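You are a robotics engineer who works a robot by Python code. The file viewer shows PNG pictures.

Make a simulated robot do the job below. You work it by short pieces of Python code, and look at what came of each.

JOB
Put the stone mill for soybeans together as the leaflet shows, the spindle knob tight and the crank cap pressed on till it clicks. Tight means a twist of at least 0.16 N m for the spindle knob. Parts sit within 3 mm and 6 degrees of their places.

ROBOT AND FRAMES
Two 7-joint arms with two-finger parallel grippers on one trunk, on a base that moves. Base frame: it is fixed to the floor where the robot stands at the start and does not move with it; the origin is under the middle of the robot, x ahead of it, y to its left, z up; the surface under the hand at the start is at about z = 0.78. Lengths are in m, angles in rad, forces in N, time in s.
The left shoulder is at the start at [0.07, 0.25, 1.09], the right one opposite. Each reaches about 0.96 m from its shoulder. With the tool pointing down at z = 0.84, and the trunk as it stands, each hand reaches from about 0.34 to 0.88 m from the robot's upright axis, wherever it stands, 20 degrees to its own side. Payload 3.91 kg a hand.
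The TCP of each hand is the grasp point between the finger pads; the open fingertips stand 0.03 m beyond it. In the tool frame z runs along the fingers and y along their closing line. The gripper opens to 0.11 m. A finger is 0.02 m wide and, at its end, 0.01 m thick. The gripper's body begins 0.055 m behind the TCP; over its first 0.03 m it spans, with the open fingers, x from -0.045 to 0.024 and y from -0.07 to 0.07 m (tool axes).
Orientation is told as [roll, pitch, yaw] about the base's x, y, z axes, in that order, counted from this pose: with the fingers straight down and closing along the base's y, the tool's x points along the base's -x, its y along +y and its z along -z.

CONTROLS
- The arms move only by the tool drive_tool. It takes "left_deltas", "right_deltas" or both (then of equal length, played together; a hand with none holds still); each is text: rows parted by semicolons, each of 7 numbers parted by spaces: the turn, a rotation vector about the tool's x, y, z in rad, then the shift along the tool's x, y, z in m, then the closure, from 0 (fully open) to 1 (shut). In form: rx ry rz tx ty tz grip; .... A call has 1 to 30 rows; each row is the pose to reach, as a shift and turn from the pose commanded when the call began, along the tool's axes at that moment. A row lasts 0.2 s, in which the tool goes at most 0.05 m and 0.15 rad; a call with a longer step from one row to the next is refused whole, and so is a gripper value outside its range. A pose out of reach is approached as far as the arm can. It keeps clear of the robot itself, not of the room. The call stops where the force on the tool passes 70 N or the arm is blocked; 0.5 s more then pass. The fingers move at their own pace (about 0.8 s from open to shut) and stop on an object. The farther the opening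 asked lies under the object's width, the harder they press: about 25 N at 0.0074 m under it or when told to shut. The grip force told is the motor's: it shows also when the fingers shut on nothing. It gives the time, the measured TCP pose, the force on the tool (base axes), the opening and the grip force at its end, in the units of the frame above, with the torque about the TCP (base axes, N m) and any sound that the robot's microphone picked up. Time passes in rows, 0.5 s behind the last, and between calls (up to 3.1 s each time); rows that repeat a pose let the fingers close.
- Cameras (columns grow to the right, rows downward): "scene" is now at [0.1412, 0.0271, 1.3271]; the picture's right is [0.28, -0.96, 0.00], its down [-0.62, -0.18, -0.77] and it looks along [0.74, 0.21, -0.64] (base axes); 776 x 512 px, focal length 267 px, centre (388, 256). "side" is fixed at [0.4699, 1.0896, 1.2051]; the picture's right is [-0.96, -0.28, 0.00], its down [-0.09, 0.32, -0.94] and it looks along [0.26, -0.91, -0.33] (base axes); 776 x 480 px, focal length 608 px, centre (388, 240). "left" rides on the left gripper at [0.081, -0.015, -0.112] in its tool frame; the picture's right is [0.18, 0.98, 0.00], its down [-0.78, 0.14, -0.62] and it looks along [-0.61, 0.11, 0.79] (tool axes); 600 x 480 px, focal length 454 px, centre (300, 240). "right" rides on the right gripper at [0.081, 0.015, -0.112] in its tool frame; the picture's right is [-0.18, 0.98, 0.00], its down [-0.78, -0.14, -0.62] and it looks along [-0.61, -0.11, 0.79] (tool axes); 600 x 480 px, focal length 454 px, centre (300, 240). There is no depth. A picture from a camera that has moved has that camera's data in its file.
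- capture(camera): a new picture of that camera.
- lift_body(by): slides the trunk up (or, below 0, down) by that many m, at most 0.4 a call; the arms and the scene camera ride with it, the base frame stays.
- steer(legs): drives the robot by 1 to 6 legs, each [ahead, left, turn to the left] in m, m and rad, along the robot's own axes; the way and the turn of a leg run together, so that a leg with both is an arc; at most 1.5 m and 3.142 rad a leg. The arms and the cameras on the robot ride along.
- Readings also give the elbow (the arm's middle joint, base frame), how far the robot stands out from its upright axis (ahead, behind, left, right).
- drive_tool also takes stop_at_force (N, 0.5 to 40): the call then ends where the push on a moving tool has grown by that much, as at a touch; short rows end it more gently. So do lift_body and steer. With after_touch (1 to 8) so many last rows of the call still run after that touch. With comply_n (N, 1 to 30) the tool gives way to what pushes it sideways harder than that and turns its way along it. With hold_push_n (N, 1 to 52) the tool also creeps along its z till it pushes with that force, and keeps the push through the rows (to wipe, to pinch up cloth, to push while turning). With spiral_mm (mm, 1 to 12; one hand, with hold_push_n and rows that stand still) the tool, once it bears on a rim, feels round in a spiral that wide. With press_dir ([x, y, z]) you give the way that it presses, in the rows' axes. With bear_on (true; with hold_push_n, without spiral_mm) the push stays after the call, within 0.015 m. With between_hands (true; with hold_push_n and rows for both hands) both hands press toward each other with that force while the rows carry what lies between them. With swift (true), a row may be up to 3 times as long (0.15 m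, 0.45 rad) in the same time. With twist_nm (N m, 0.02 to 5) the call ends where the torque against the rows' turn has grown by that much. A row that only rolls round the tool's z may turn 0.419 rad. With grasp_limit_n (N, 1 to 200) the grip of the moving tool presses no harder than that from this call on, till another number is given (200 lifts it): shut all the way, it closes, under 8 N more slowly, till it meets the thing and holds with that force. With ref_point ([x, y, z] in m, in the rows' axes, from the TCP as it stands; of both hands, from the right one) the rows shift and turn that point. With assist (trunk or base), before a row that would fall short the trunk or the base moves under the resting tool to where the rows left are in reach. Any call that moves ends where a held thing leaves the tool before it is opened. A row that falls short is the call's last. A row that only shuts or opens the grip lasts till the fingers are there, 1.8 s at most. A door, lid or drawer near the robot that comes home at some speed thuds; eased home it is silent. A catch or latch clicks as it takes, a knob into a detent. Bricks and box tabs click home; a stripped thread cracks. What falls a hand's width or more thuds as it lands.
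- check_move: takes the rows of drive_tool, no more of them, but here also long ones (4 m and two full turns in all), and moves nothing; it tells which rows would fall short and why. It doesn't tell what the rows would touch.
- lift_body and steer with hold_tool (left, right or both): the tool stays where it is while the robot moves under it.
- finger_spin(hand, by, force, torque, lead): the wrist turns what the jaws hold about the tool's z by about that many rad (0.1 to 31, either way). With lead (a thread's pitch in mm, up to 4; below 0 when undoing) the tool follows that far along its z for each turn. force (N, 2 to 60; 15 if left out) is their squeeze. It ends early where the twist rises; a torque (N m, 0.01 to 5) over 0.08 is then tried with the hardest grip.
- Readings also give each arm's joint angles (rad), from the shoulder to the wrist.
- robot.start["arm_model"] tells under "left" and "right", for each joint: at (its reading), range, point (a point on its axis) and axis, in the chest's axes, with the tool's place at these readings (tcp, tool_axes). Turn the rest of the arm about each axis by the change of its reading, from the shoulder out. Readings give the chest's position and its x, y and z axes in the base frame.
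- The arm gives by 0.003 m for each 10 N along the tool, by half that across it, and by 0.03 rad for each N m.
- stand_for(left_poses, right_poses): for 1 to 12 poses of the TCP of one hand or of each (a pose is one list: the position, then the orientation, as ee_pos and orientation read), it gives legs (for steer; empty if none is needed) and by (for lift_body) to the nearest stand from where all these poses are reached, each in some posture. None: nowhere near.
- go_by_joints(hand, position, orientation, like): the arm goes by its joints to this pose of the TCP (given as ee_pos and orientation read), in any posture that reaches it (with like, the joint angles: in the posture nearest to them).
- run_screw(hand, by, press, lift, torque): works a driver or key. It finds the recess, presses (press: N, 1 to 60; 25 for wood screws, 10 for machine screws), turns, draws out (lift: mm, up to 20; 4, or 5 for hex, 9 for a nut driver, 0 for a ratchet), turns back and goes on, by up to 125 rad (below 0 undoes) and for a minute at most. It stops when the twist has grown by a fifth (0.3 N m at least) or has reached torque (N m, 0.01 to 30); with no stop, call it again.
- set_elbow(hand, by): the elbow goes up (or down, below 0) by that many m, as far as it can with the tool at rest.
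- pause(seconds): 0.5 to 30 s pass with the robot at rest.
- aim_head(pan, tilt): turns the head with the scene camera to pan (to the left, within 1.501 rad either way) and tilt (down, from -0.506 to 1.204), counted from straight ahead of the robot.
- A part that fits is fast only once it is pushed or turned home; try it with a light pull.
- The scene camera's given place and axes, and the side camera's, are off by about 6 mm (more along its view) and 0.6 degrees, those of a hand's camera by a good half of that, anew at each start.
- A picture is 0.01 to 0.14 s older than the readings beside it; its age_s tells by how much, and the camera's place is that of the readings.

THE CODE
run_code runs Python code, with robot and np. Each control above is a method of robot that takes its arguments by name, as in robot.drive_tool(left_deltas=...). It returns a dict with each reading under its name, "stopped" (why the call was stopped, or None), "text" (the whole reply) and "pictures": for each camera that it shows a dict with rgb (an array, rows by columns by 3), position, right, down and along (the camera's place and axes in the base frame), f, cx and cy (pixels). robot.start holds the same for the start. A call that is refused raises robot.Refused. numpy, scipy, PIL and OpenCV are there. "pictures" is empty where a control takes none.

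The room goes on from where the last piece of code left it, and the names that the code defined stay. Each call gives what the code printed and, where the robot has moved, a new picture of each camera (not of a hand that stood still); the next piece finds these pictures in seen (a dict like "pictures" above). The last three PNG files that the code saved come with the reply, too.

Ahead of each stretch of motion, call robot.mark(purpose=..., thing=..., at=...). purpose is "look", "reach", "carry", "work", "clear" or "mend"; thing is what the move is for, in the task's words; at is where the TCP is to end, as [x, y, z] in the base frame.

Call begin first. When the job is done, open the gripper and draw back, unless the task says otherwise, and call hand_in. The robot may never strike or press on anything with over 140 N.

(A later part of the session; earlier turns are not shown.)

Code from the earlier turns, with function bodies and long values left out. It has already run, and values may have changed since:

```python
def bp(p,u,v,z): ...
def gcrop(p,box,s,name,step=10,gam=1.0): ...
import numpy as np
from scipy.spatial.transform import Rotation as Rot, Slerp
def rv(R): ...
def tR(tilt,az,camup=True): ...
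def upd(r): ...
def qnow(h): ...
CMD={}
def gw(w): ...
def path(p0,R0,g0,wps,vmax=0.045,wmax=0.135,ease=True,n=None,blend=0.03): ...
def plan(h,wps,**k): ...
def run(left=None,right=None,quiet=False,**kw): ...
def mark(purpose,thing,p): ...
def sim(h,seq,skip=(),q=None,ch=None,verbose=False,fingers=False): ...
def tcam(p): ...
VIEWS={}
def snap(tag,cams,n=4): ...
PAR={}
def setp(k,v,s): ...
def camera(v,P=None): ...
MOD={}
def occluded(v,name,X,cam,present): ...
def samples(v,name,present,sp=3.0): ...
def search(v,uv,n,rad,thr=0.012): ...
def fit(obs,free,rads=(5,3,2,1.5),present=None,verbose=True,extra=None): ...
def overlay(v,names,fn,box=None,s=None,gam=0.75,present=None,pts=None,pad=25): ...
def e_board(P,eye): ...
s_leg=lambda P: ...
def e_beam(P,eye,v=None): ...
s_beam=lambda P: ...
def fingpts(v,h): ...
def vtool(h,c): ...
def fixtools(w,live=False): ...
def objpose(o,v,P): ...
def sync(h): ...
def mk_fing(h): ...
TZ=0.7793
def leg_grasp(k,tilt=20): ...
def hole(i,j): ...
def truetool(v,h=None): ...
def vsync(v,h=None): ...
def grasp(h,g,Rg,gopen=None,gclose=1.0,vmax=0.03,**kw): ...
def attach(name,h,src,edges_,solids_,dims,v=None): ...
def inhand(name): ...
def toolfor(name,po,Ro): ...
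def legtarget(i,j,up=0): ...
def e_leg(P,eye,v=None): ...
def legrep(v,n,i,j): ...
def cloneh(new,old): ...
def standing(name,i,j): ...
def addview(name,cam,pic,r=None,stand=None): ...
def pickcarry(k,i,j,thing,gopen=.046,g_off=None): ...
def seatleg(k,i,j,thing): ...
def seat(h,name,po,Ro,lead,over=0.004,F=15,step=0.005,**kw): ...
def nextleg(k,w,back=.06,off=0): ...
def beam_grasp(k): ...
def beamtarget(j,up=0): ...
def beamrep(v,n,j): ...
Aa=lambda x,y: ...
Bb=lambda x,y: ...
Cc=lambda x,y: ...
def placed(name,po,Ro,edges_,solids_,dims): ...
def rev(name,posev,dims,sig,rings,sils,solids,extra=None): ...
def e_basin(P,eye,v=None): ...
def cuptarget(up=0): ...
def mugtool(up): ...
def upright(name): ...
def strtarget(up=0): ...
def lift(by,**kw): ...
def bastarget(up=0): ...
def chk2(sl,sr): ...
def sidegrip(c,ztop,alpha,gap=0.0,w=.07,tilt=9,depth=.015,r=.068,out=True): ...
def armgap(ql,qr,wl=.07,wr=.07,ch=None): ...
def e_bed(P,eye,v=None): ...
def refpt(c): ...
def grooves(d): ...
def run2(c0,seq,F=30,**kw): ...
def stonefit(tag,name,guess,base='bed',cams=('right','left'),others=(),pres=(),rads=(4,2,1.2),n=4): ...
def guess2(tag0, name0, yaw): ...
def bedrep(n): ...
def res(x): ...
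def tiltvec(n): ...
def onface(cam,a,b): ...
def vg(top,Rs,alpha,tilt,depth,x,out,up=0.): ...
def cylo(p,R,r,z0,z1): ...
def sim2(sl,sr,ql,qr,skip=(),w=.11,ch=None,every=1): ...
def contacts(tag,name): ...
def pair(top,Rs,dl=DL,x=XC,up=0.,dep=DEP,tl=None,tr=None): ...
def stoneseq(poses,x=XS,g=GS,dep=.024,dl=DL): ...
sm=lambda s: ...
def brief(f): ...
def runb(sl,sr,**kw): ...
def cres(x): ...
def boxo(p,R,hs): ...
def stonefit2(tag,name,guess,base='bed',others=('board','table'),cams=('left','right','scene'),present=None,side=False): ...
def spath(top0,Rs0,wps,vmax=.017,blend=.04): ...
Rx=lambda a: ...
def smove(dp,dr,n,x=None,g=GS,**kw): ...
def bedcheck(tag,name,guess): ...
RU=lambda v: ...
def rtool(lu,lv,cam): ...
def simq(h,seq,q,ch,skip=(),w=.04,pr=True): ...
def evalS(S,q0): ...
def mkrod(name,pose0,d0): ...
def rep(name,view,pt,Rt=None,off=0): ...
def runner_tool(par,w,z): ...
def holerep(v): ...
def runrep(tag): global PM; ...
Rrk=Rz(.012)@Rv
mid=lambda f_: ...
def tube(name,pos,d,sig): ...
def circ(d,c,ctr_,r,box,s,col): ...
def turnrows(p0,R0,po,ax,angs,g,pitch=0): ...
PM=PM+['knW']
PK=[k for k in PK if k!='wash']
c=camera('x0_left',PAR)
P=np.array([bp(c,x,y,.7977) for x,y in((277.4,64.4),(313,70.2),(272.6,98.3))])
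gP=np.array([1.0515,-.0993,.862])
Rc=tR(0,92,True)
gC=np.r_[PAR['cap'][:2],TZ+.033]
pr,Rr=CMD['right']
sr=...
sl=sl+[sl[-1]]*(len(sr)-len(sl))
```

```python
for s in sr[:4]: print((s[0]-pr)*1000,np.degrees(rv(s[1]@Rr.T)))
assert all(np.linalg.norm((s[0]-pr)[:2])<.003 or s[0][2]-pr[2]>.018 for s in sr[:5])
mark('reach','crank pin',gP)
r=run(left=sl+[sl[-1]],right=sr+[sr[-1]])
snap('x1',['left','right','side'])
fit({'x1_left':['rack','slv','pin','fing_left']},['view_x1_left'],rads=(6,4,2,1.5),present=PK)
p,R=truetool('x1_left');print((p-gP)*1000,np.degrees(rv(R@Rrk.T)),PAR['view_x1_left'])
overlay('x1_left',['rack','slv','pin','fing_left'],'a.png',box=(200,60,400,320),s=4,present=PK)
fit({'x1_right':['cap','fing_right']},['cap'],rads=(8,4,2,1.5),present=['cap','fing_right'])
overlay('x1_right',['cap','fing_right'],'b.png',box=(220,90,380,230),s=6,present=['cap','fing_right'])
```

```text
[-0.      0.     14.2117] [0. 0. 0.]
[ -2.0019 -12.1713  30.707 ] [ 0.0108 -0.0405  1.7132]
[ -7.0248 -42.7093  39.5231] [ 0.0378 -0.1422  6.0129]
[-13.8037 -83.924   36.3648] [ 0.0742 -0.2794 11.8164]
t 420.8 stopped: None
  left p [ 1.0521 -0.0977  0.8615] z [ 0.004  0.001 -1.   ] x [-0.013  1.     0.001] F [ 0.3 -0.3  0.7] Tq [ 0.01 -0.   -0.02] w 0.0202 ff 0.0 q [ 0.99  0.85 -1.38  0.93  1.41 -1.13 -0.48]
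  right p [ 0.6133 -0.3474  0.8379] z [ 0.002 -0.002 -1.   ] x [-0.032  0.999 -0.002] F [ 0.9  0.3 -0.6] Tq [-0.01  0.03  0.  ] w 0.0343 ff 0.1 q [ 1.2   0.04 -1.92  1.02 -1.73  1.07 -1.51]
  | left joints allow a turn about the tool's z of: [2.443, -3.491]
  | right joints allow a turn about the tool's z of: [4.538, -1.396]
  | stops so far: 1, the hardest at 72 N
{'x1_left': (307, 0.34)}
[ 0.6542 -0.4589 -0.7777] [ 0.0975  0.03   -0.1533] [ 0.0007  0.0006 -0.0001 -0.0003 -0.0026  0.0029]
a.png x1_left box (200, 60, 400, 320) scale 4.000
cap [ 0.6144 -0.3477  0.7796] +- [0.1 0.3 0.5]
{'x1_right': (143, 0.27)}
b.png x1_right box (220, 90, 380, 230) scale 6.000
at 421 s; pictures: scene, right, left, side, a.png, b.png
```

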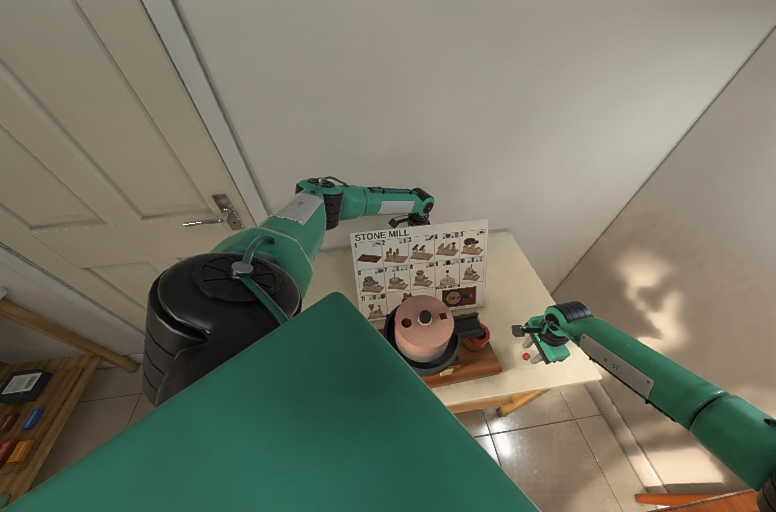

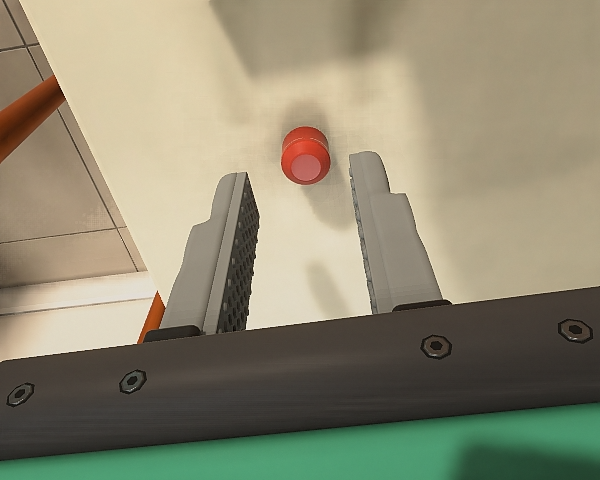

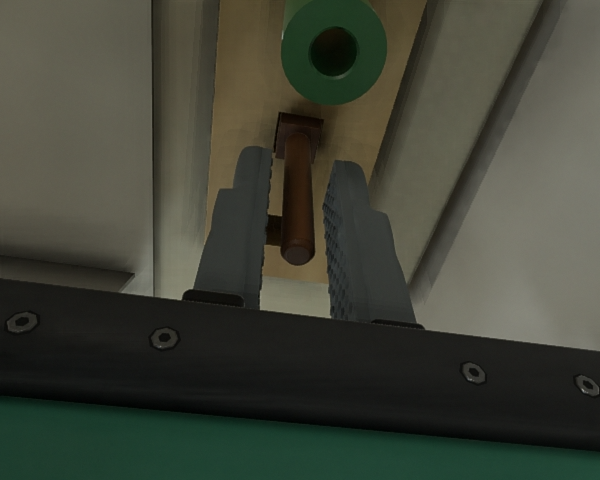

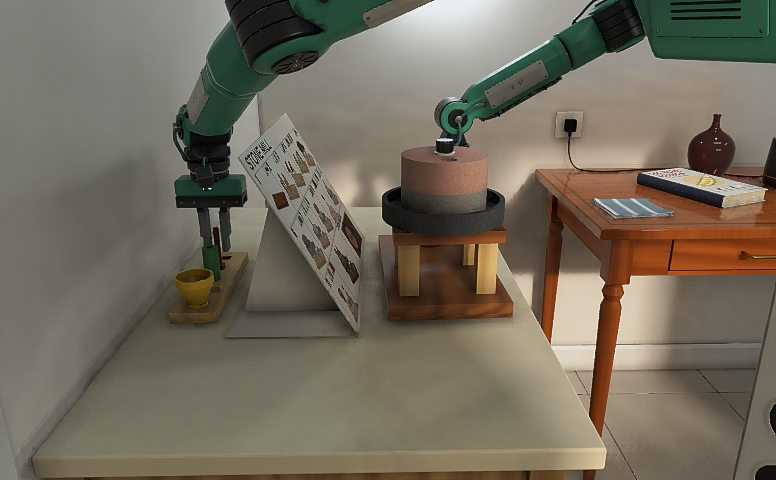

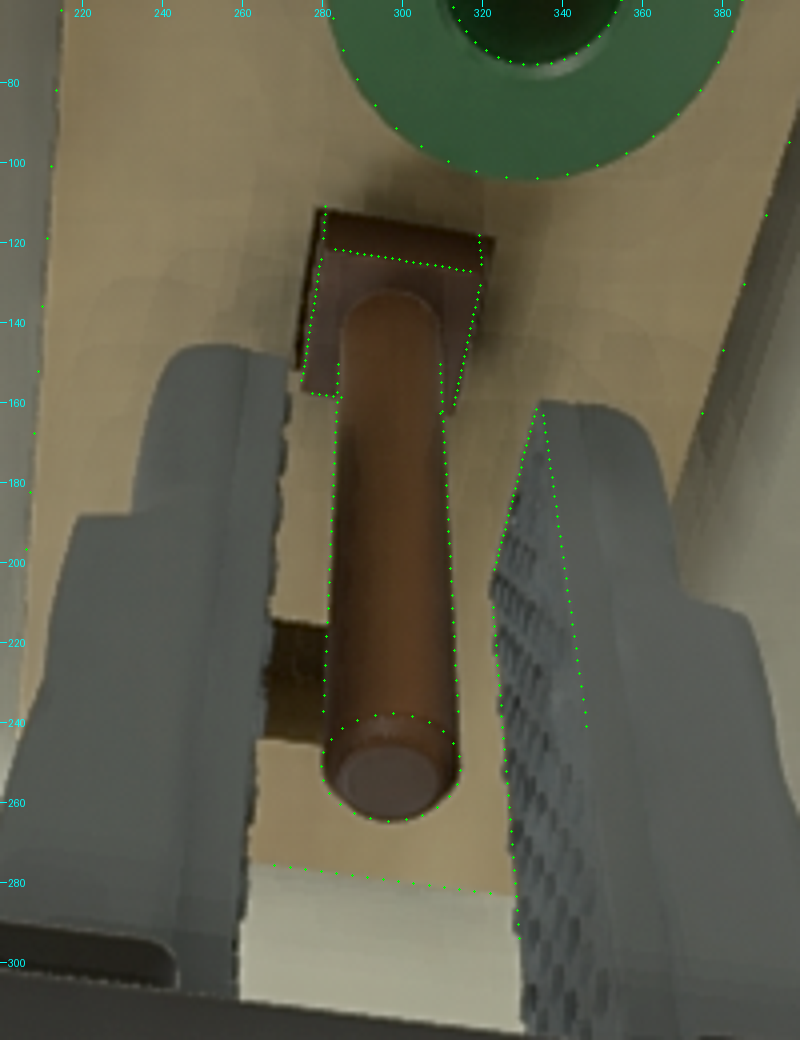

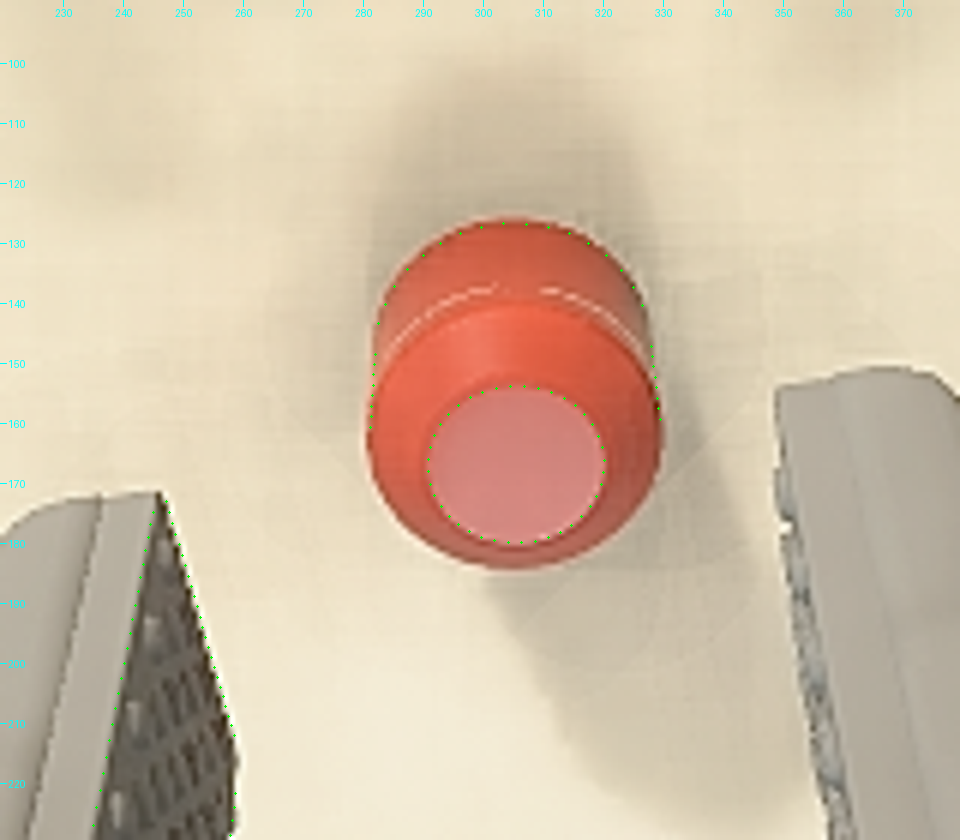

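```python
vsync('x1_left');vsync('x1_right')
pl,Rl=CMD['left'];gP=np.array([1.0515,-.0993,pl[2]])
gC=np.r_[PAR['cap'][:2],PAR['cap'][2]+.0322]
sl=[(gP,Rrk,g) for g in (gw(.02),gw(.014),gw(.006),1,1,1,1)]
sr=plan('right',[(gC,Rc,gw(.027))],n=6);sr+=[sr[-1]]
mark('reach','crank pin',gP)
r=run(left=sl,right=sr)
snap('x2',['left','right'])
fit({'x2_right':['cap','fing_right']},['view_x2_right'],rads=(8,4,2,1.5),present=['cap','fing_right'])
p,R=truetool('x2_right');print((p-gC)*1000,np.degrees(rv(R@Rc.T)),PAR['view_x2_right'])
overlay('x2_right',['cap','fing_right'],'b.png',box=(220,110,380,250),s=6,present=['cap','fing_right'])
overlay('x2_left',['rack','slv','pin','fing_left'],'a.png',box=(200,60,400,320),s=4,present=PK)
```

```text
vsync left [ 0.6542 -0.4589 -0.7777] [ 0.0017  0.0005 -0.0027]
vsync right [-1.3755  0.3637  0.9939] [ 0.0015 -0.0015 -0.0045]
t 422.6 stopped: None
  left p [ 1.0521 -0.0984  0.8608] z [ 0.004  0.001 -1.   ] x [-0.013  1.     0.001] F [ 1.5 -0.6  0.4] Tq [ 0.01 -0.01  0.03] w 0.009 ff 24.8 q [ 0.99  0.85 -1.38  0.93  1.41 -1.13 -0.48]
  right p [ 0.6158 -0.3482  0.8112] z [ 0.002  0.002 -1.   ] x [-0.034  0.999  0.002] F [-0.1  0.   0.1] Tq [-0.01  0.    0.04] w 0.027 ff 0.0 q [ 1.15  0.01 -1.93  0.93 -1.73  1.03 -1.56]
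  | left joints allow a turn about the tool's z of: [2.443, -3.491]
  | right joints allow a turn about the tool's z of: [4.712, -1.396]
  | stops so far: 1, the hardest at 72 N
{'x2_right': (148, 0.21)}
[ 0.3776 -0.2313 -0.791 ] [ 0.0482 -0.1718 -0.1827] [-0.     -0.0004  0.0004 -0.0001  0.0001 -0.    ]
b.png x2_right box (220, 110, 380, 250) scale 6.000
a.png x2_left box (200, 60, 400, 320) scale 4.000
at 423 s; pictures: scene, right, left, side, b.png, a.png
```

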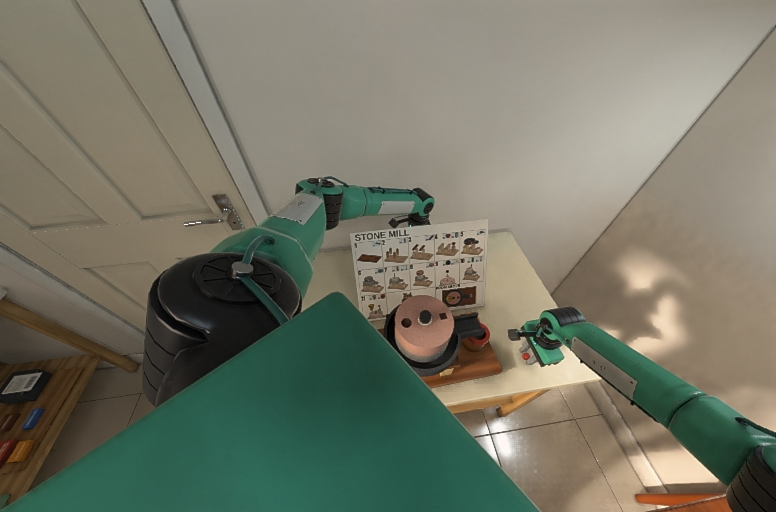

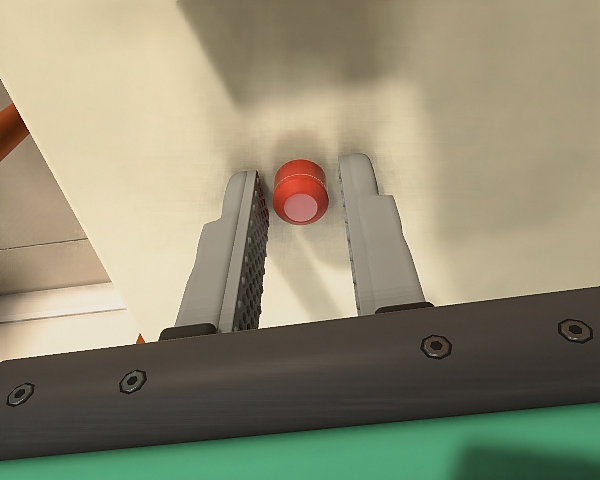

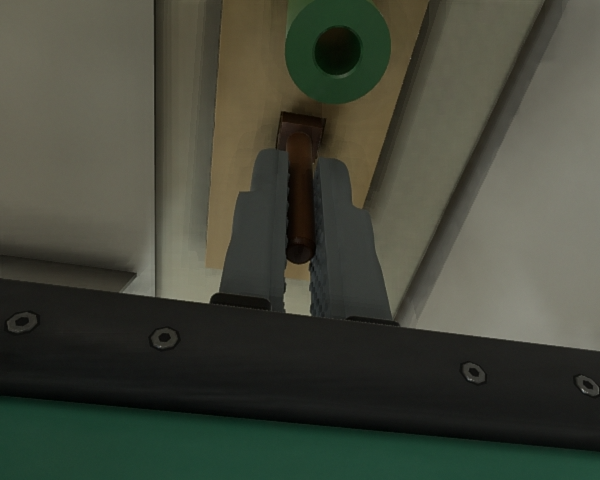

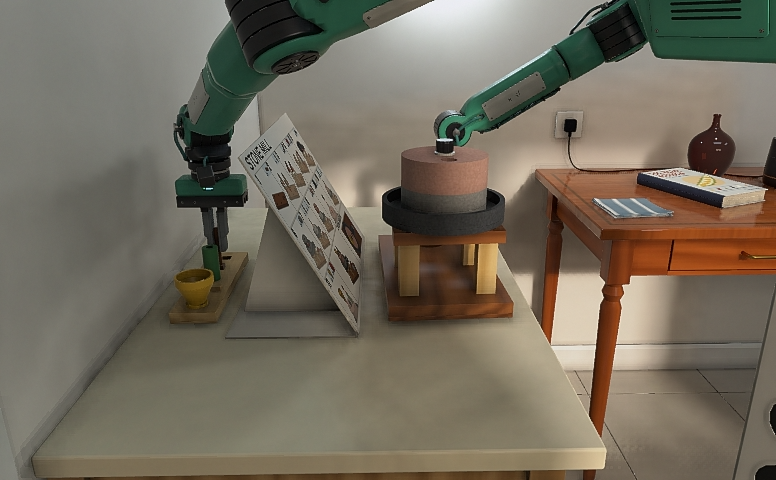

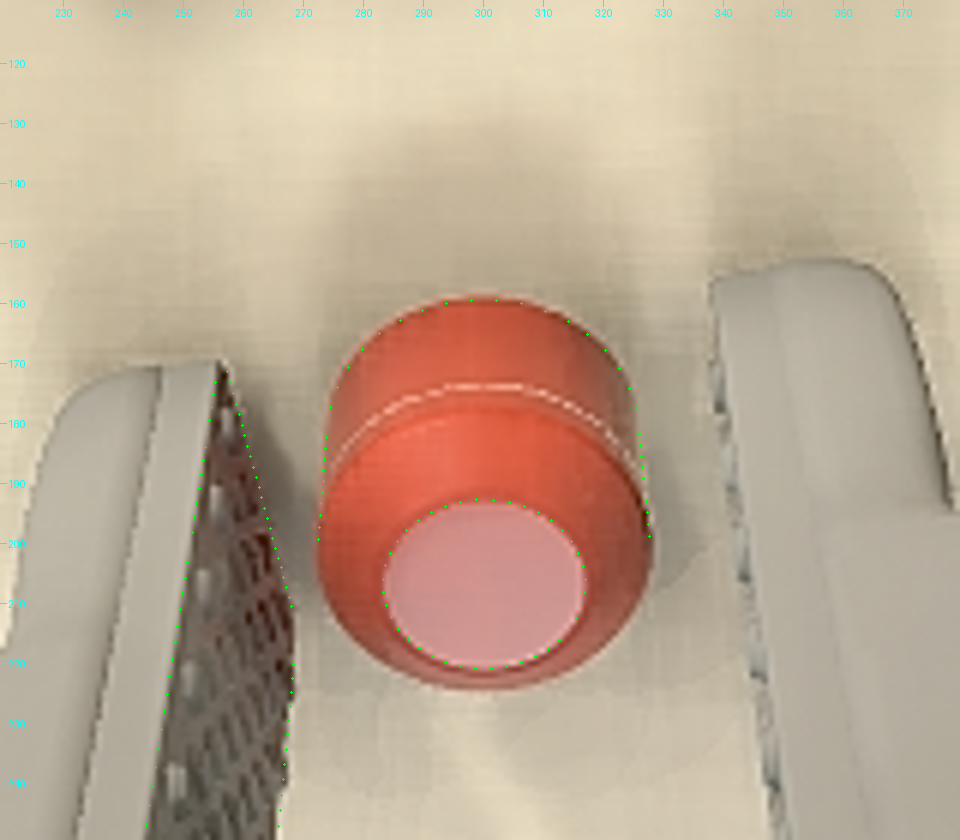

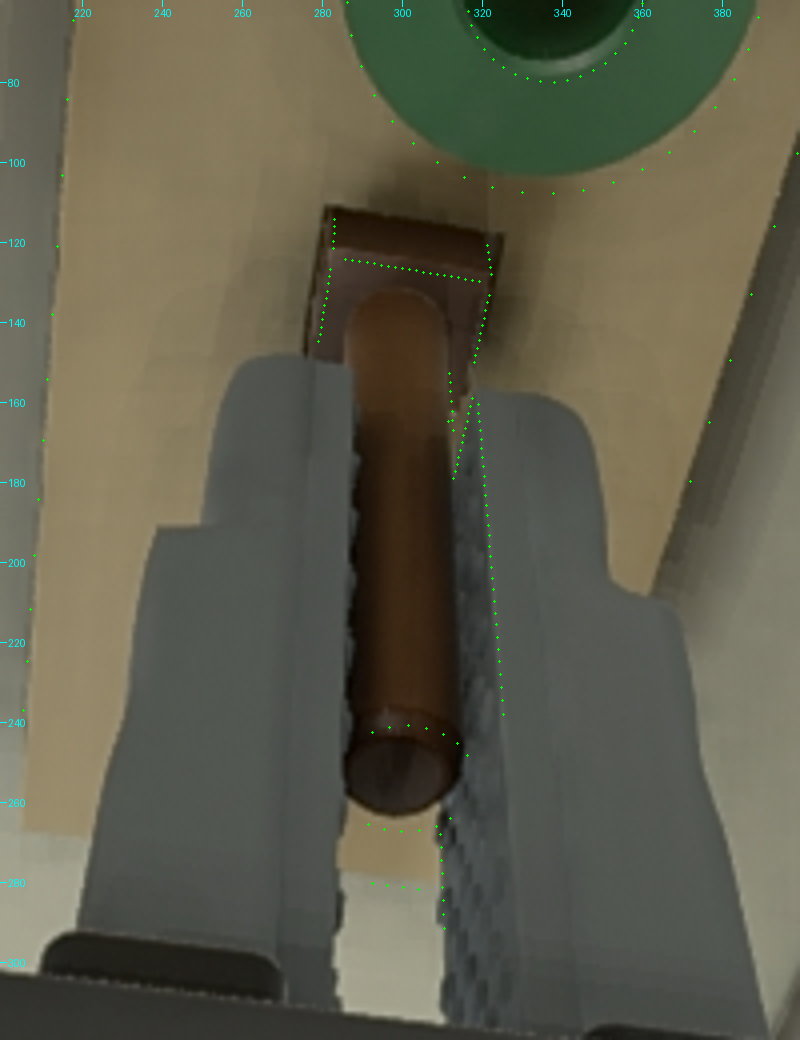

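```python
fit({'x2_left':['rack','slv','pin','fing_left']},['view_x2_left'],rads=(8,5,3,2,1.5),present=PK)
vsync('x2_left');vsync('x2_right')
attach('h_pi','left','pin',MOD['pin']['edges'],MOD['pin']['solids'],['d_pin'],v='x2_left')
print(inhand('h_pi'))
ru=PAR['ruW'];yawR=ru[3];dr=PAR['d_runner']
holeP=np.array([ru[0]+dr[5]*np.cos(yawR),ru[1]+dr[5]*np.sin(yawR),1.0141]);print(holeP)
RoP=Rot.from_rotvec([0,0,yawR+np.pi/2]).as_matrix()
pH,RH=toolfor('h_pi',holeP+[0,0,.031],RoP)
pl,Rl=CMD['left']
s0=[(pl+[0,0,z],Rl,1) for z in (.003,.009,.018)]
sl=s0+path(s0[-1][0],Rl,1,[(np.array([1.049,-.099,1.17]),Rl,1),(np.array([.87,-.09,1.18]),RH,1),(pH+[.01,0,.03],RH,1),(pH,RH,1)],blend=.05,vmax=.042)
pr,Rr=CMD['right']
sr=[(pr,Rr,g) for g in (gw(.02),gw(.012),gw(.009))];sr+=[sr[-1]]*(len(sl)-3)
print(len(sl),pH)
sim2(sl,sr,qnow('left'),qnow('right'),skip=('cap','pin','table'),w=.02)
t=chk2(sl,sr)
assert 'every row' in t
mark('carry','crank pin',pH)
r=run(left=sl+[sl[-1]],right=sr+[sr[-1]])
snap('x3',['left','right','side','scene'])
```

```text
{'x2_left': (225, 0.34)}
vsync left [ 0.0958 -0.9532 -0.2838] [ 0.0008 -0.0008 -0.0002]
vsync right [ 0.3776 -0.2313 -0.791 ] [ 0.0008 -0.003  -0.0032]
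(array([ 0.0009, -0.0001,  0.0556]), array([[ 0.0069,  1.    ,  0.0011],
       [ 1.    , -0.0069, -0.0002],
       [-0.0002,  0.0011, -1.    ]]))
[ 0.6656 -0.0728  1.0141]
22 [ 0.6657 -0.0738  1.1007]
L (0.0196, 'leaf', 'fore', 0) R (0.0363, 'cup', 'cam', 0) gap (0.198, 'fing', 'cam', 21) ik 0.0001 [ 1.21  0.99 -1.39  2.31  1.34 -1.61  0.77] [ 1.14  0.   -1.93  0.91 -1.72  1.04 -1.57]
check2: every row is in reach
t 427.5 stopped: None
  left p [ 0.6647 -0.0715  1.1007] z [ 0.002  0.    -1.   ] x [-0.044  0.999 -0.   ] F [ 0.3 -0.3  0. ] Tq [-0.04 -0.01  0.01] w 0.009 ff 25.3 q [ 1.2   0.99 -1.4   2.32  1.33 -1.61  0.78]
  right p [ 0.615  -0.3464  0.8119] z [ 0.001  0.002 -1.   ] x [-0.034  0.999  0.002] F [ 1.  -0.2 -1. ] Tq [-0.02 -0.02  0.01] w 0.0177 ff 23.6 q [ 1.14  0.   -1.93  0.92 -1.73  1.04 -1.56]
  | left joints allow a turn about the tool's z of: [3.84, -2.269]
  | right joints allow a turn about the tool's z of: [4.712, -1.396]
  | stops so far: 1, the hardest at 72 N
at 428 s; pictures: scene, right, left, side
```

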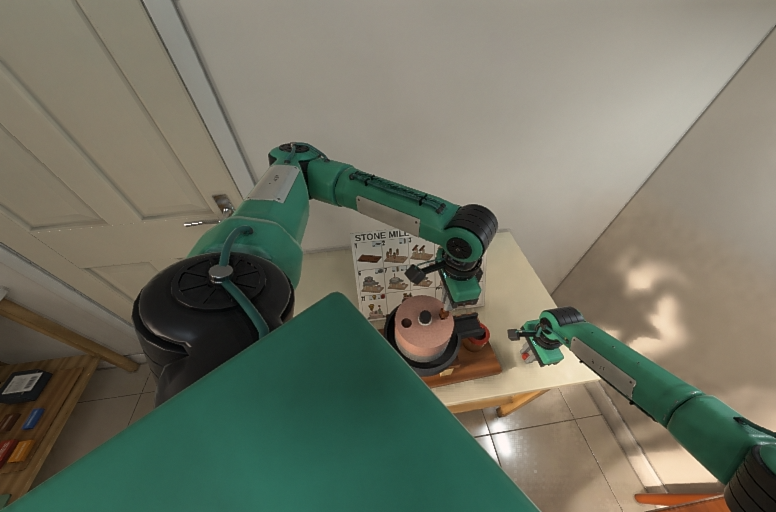

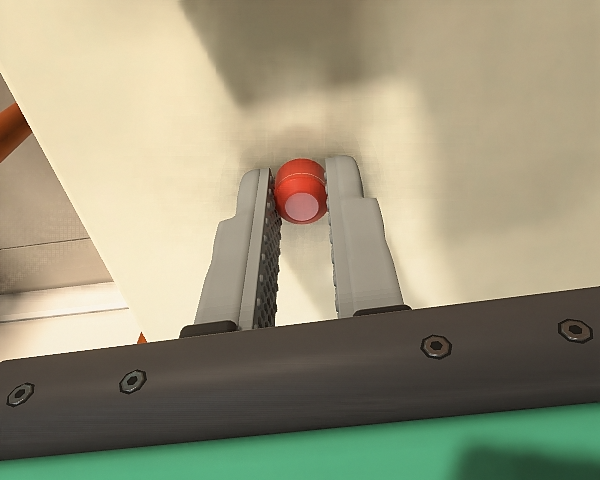

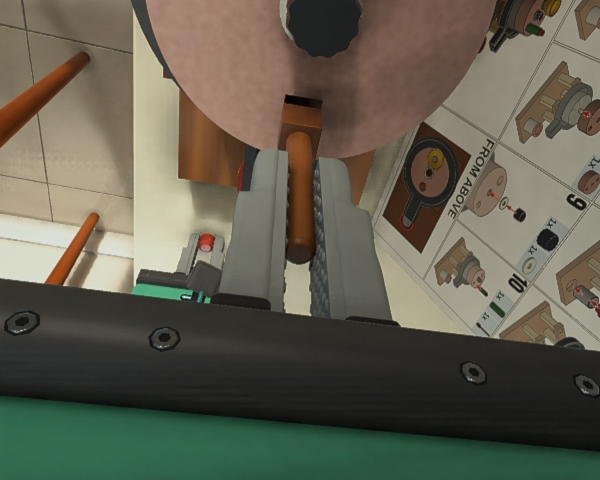

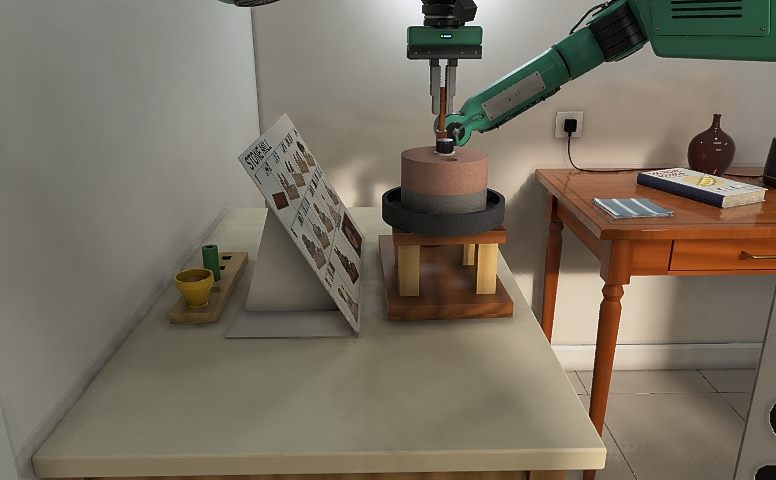

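```python
PMp=PM+['h_pi']
fit({'x3_left':['ruW','fing_left','bas2','board']},['view_x3_left'],rads=(8,5,3,2,1.5),present=PMp)
print(PAR['view_x3_left'])
overlay('x3_left',['ruW','h_pi','fing_left','bas2','knW','waW'],'a.png',box=(120,0,510,280),s=3.4,present=PMp)
gcrop(VIEWS['x3_left'],(265,85,340,165),13,'b.png',gam=.6)
overlay('x3_side',['ruW','h_pi','knW','fing_left'],'c.png',box=(415,80,475,160),s=12,present=PMp)
rep('h_pi','x3_left',holeP,RoP)
```

```text
{'x3_left': (125, 0.32)}
[-0.0001 -0.0005  0.0002  0.0001 -0.0022 -0.0006]
a.png x3_left box (120, 0, 510, 280) scale 3.400
c.png x3_side box (415, 80, 475, 160) scale 12.000
h_pi off mm [-1.2887  1.2419 30.3192] rot deg [-0.0979  0.0506 -0.1067]
at 428 s; pictures: a.png, b.png, c.png
```

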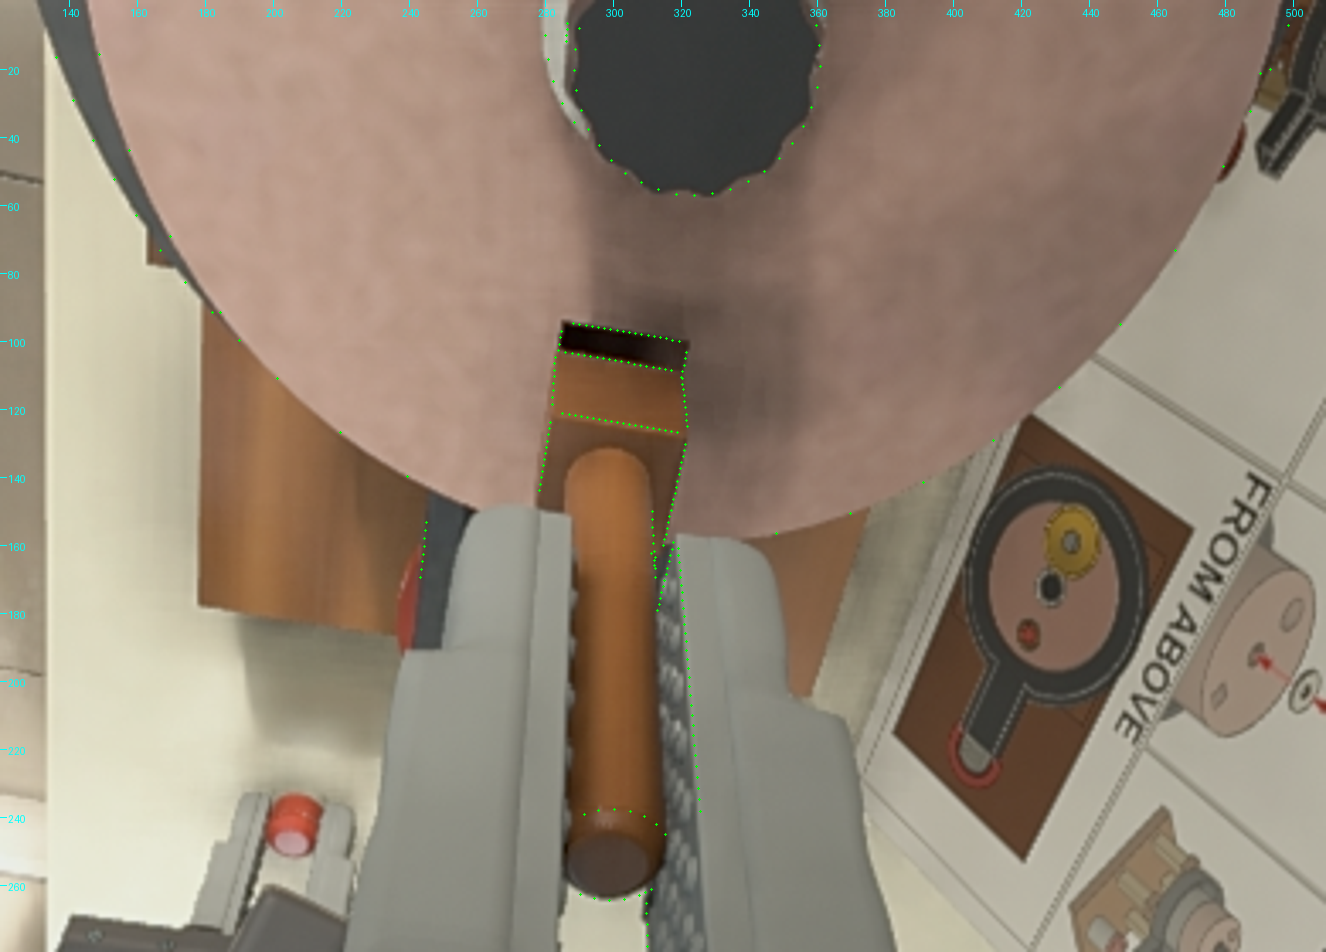

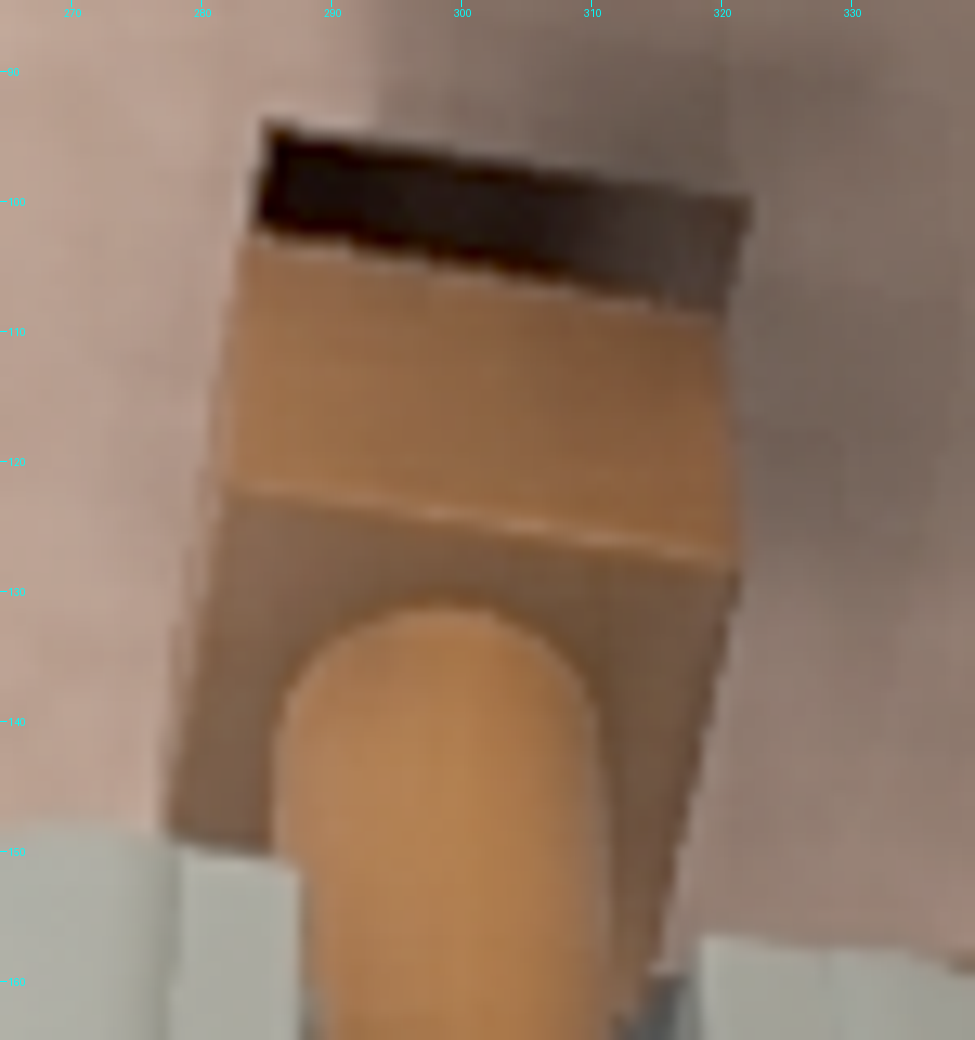

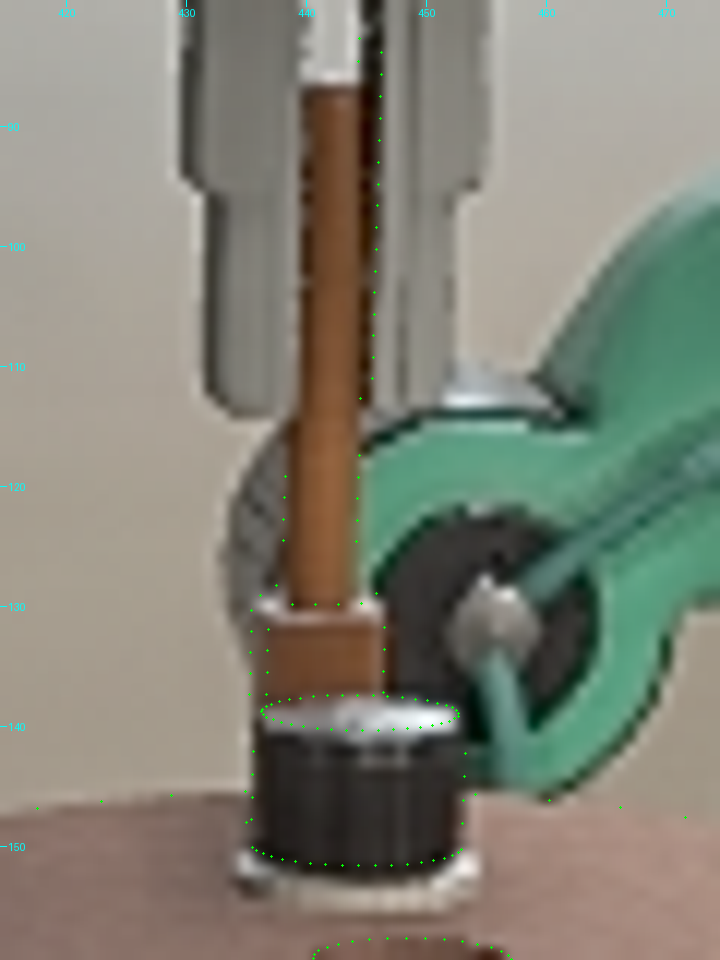

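```python
x0=PAR['h_pi'].copy()
setp('h_pi',x0,[.0005,.0005,.0003,.004,.004,.03])
fit({'x3_left':['h_pi','fing_left']},['h_pi'],rads=(2.5,1.5,1.2),present=PMp)
print((PAR['h_pi']-x0)*1000)
overlay('x3_left',['ruW','h_pi','fing_left'],'a.png',box=(265,85,340,165),s=13,present=PMp,gam=.6)
rep('h_pi','x3_left',holeP,RoP);rep('h_pi','x3_left',holeP,RoP,-.018)
c=camera('x3_left',PAR)
A,B=bp(c,284.8,93.8,1.0141),bp(c,322.2,99.9,1.0141);print(A,B,np.linalg.norm(A-B),(A+B)/2+.00825*np.array([np.cos(yawR),np.sin(yawR),0]),holeP)
po,Ro=objpose(MOD['h_pi'],'x3_left',PAR)
A,B=bp(c,281.6,121.9,po[2]),bp(c,321.4,127.7,po[2]);print(A,B,np.linalg.norm(A-B),(A+B)/2+.00785*np.array([np.cos(yawR),np.sin(yawR),0]),po,np.degrees(np.arctan2(*(B-A)[[1,0]])))
```

```text
h_pi [ 0.0013 -0.0013  0.0544 -0.0003 -0.0015 -0.0039] +- [ 0.2  0.1  0.3  2.5  2.9 14.6]
{'x3_left': (122, 0.29)}
[ 0.1957 -0.0739  0.0516 -0.3282 -1.5141 -3.8853]
a.png x3_left box (265, 85, 340, 165) scale 13.000
h_pi off mm [-1.3713  1.434  30.2674] rot deg [-0.1123 -0.0372 -0.3292]
h_pi off mm [-1.3597  1.3987 12.2674] rot deg [-0.1123 -0.0372 -0.3292]
[ 0.6568 -0.0649  1.0141] [ 0.6734 -0.0639  1.0141] 0.016686306282302044 [ 0.6655 -0.0727  1.0141] [ 0.6656 -0.0728  1.0141]
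[ 0.6561 -0.0647  1.0444] [ 0.6716 -0.0636  1.0444] 0.015578102382118623 [ 0.6643 -0.072   1.0444] [ 0.6642 -0.0714  1.0444] 3.9511886985608378
at 428 s; pictures: a.png
```

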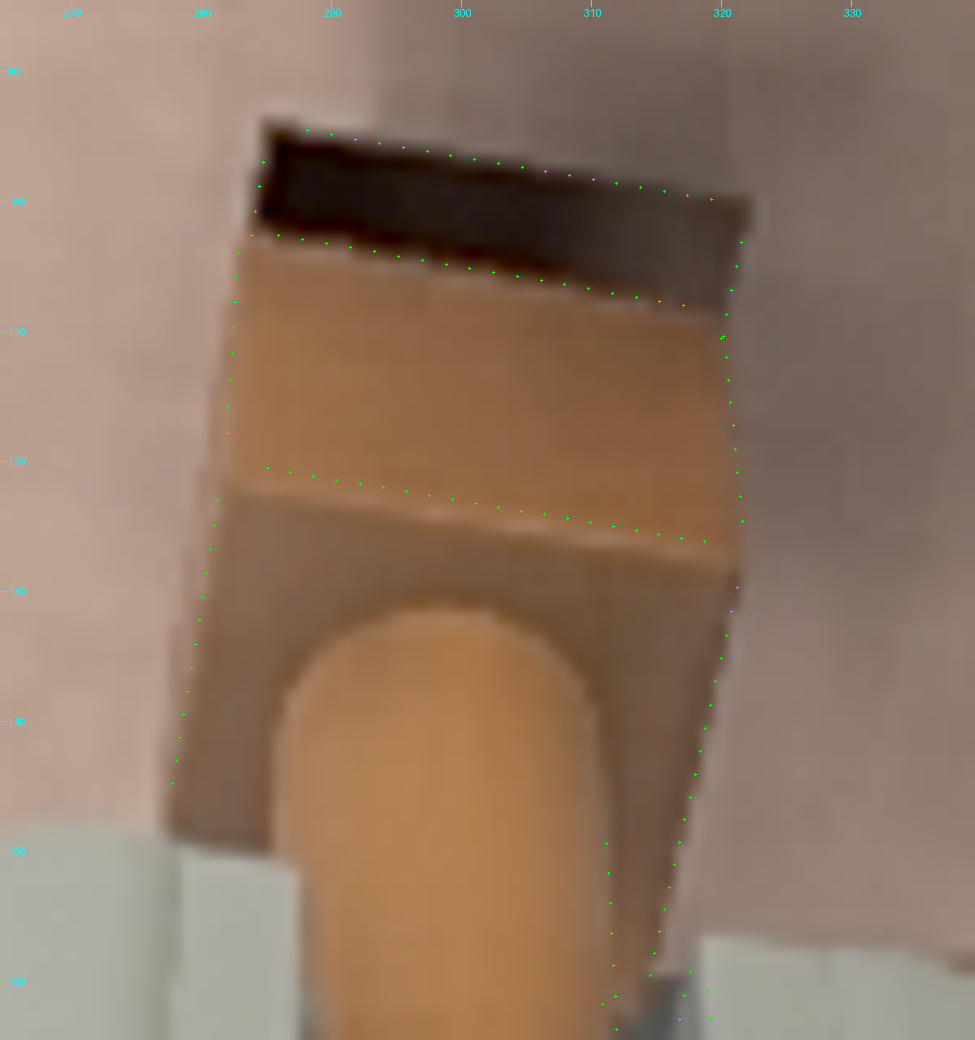

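```python
PAR['h_pi'][0]-=.0003
vsync('x3_left')
p,R=toolfor('h_pi',holeP+[0,0,.018+.0025],RoP)
mark('carry','crank pin',p-[0,0,.0205])
r=run(left=[(p+[0,0,z],R,1) for z in (.007,.0035,.001,0,0)])
snap('x4',['left'])
fit({'x4_left':['ruW','fing_left','bas2','board']},['view_x4_left'],rads=(6,3,2,1.5),present=PMp)
rep('h_pi','x4_left',holeP,RoP,-.018)
overlay('x4_left',['ruW','h_pi','fing_left'],'a.png',box=(265,85,340,165),s=13,present=PMp,gam=.6)
overlay('x4_left',['ruW','h_pi','fing_left','bas2','knW','waW'],'b.png',box=(120,0,510,280),s=3,present=PMp)
```

```text
vsync left [-1.2412  1.3366 -0.6794] [-0.0017  0.0009 -0.0019]
t 429.3 stopped: None
  left p [ 0.6661 -0.0728  1.0908] z [ 0.  0. -1.] x [-0.053  0.999  0.   ] F [-0.1  0.4  2.2] Tq [ 0.08 -0.04 -0.03] w 0.009 ff 25.1 q [ 1.18  0.99 -1.4   2.31  1.3  -1.6   0.78]
  | left joints allow a turn about the tool's z of: [3.84, -2.269]
  | stops so far: 1, the hardest at 72 N
{'x4_left': (128, 0.36)}
h_pi off mm [-0.1433  0.0603  2.3494] rot deg [0.0123 0.083  0.1607]
a.png x4_left box (265, 85, 340, 165) scale 13.000
b.png x4_left box (120, 0, 510, 280) scale 3.000
at 429 s; pictures: scene, left, side, a.png, b.png
```

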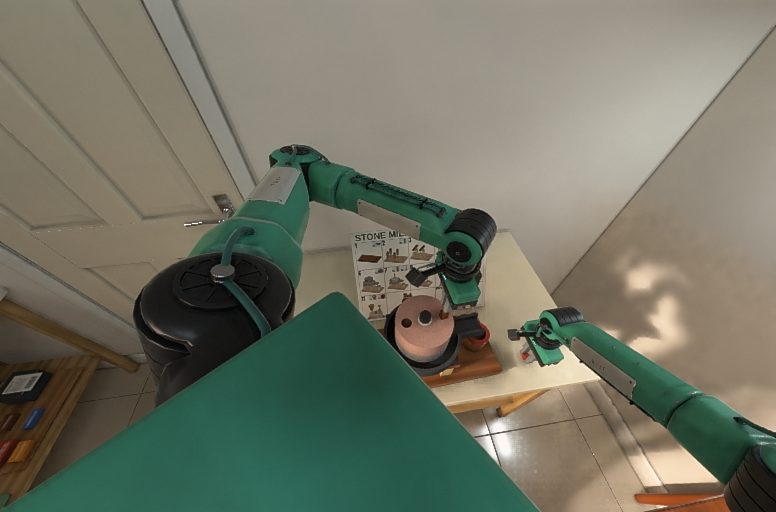

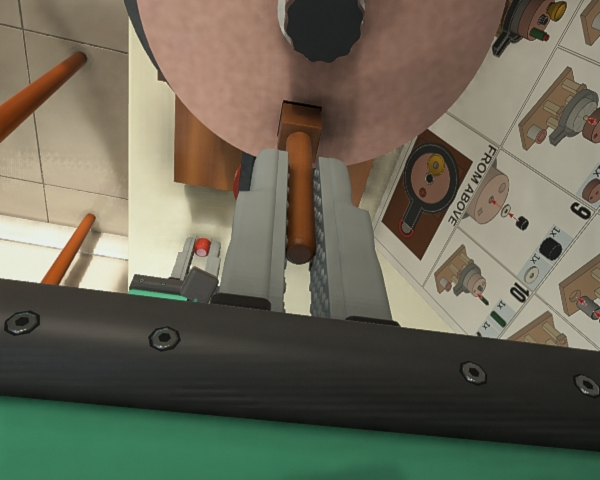

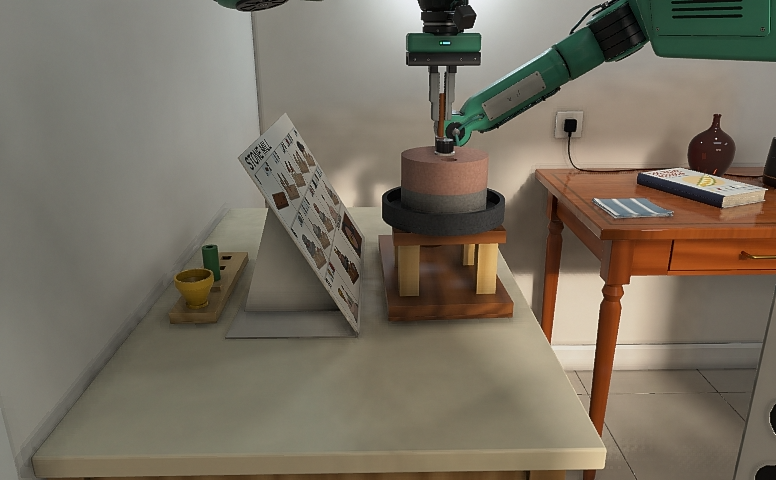

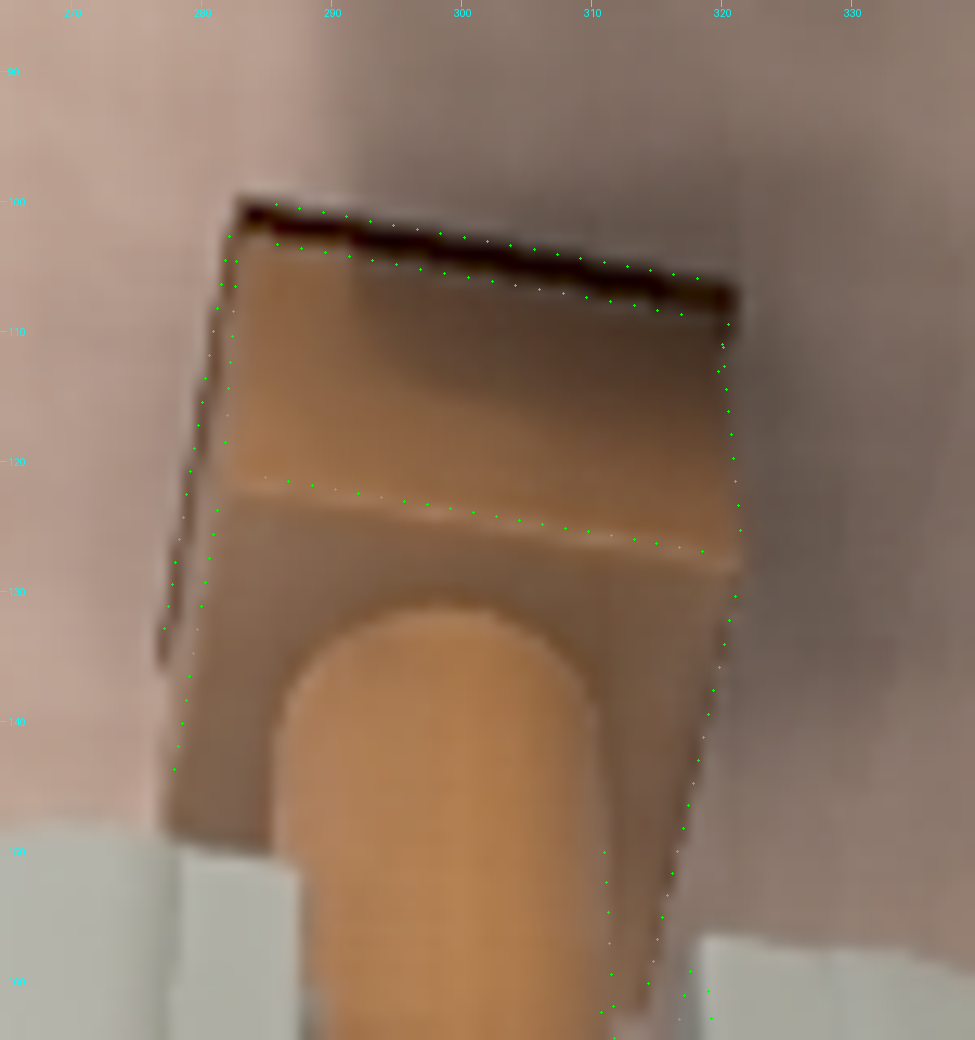

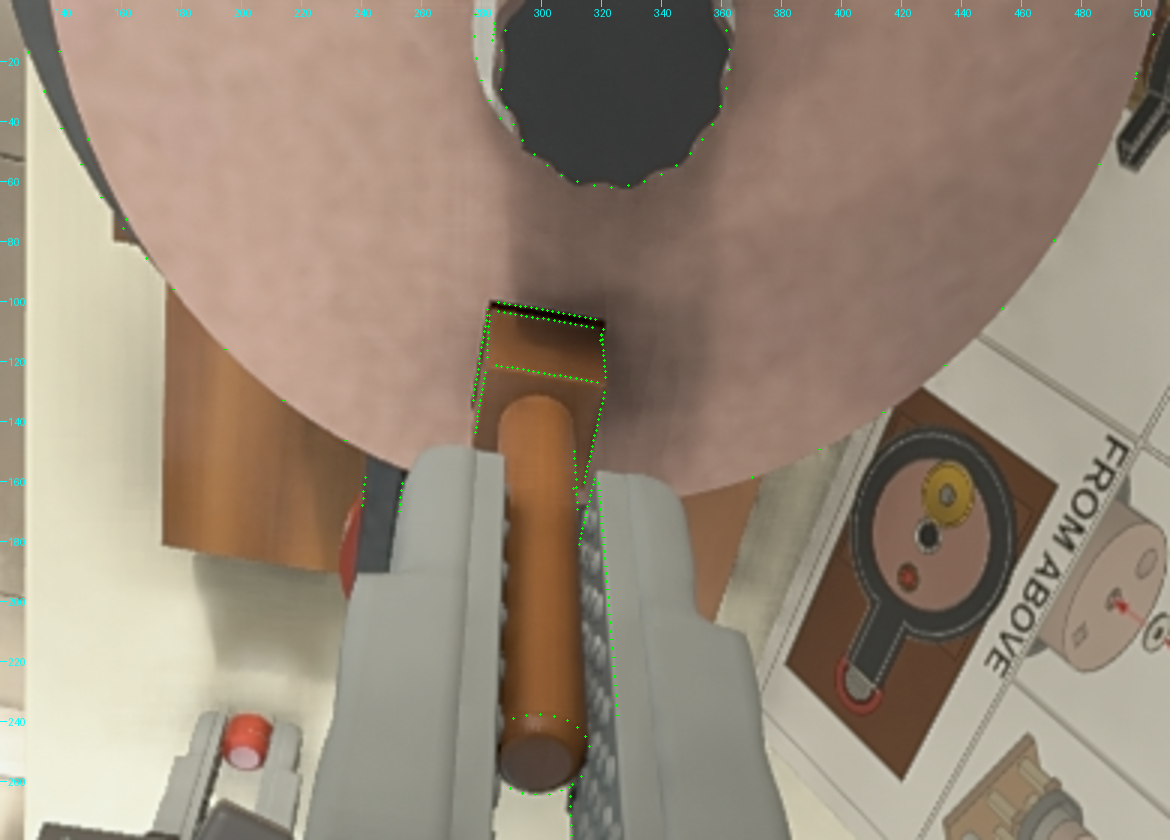

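```python
print([l for l in r['text'].split('\n') if 'force' in l or 'torque' in l])
r=upd(robot.pause(seconds=.6));print([l for l in r['text'].split('\n') if 'force' in l or 'torque' in l])
snap('x4b',['side','scene'],n=8)
overlay('x4b_scene',['ruW','h_pi','knW'],'a.png',box=(420,290,465,335),s=20,present=PMp)
gcrop(VIEWS['x4b_scene'],(420,290,465,335),20,'b.png')
```

```text
['left_force: [-0.2, 0.4, 2.2]', 'left_torque: [0.09, -0.01, -0.03]', 'left_finger_force: 25.1', 'right_force: [-0.1, 0.0, -1.0]', 'right_torque: [0.03, 0.0, 0.02]', 'right_finger_force: 24.6']
['left_force: [-0.3, 1.9, 1.6]', 'left_mean force: [-0.5, 1.08, 1.32]', 'left_torque: [0.11, 0.0, -0.05]', 'left_finger_force: 25.0', 'right_force: [0.7, 0.5, 0.0]', 'right_mean force: [0.09, -0.1, 0.15]', 'right_torque: [0.0, 0.0, 0.01]', 'right_finger_force: 24.3']
a.png x4b_scene box (420, 290, 465, 335) scale 20.000
at 430 s; pictures: scene, side, a.png, b.png
```

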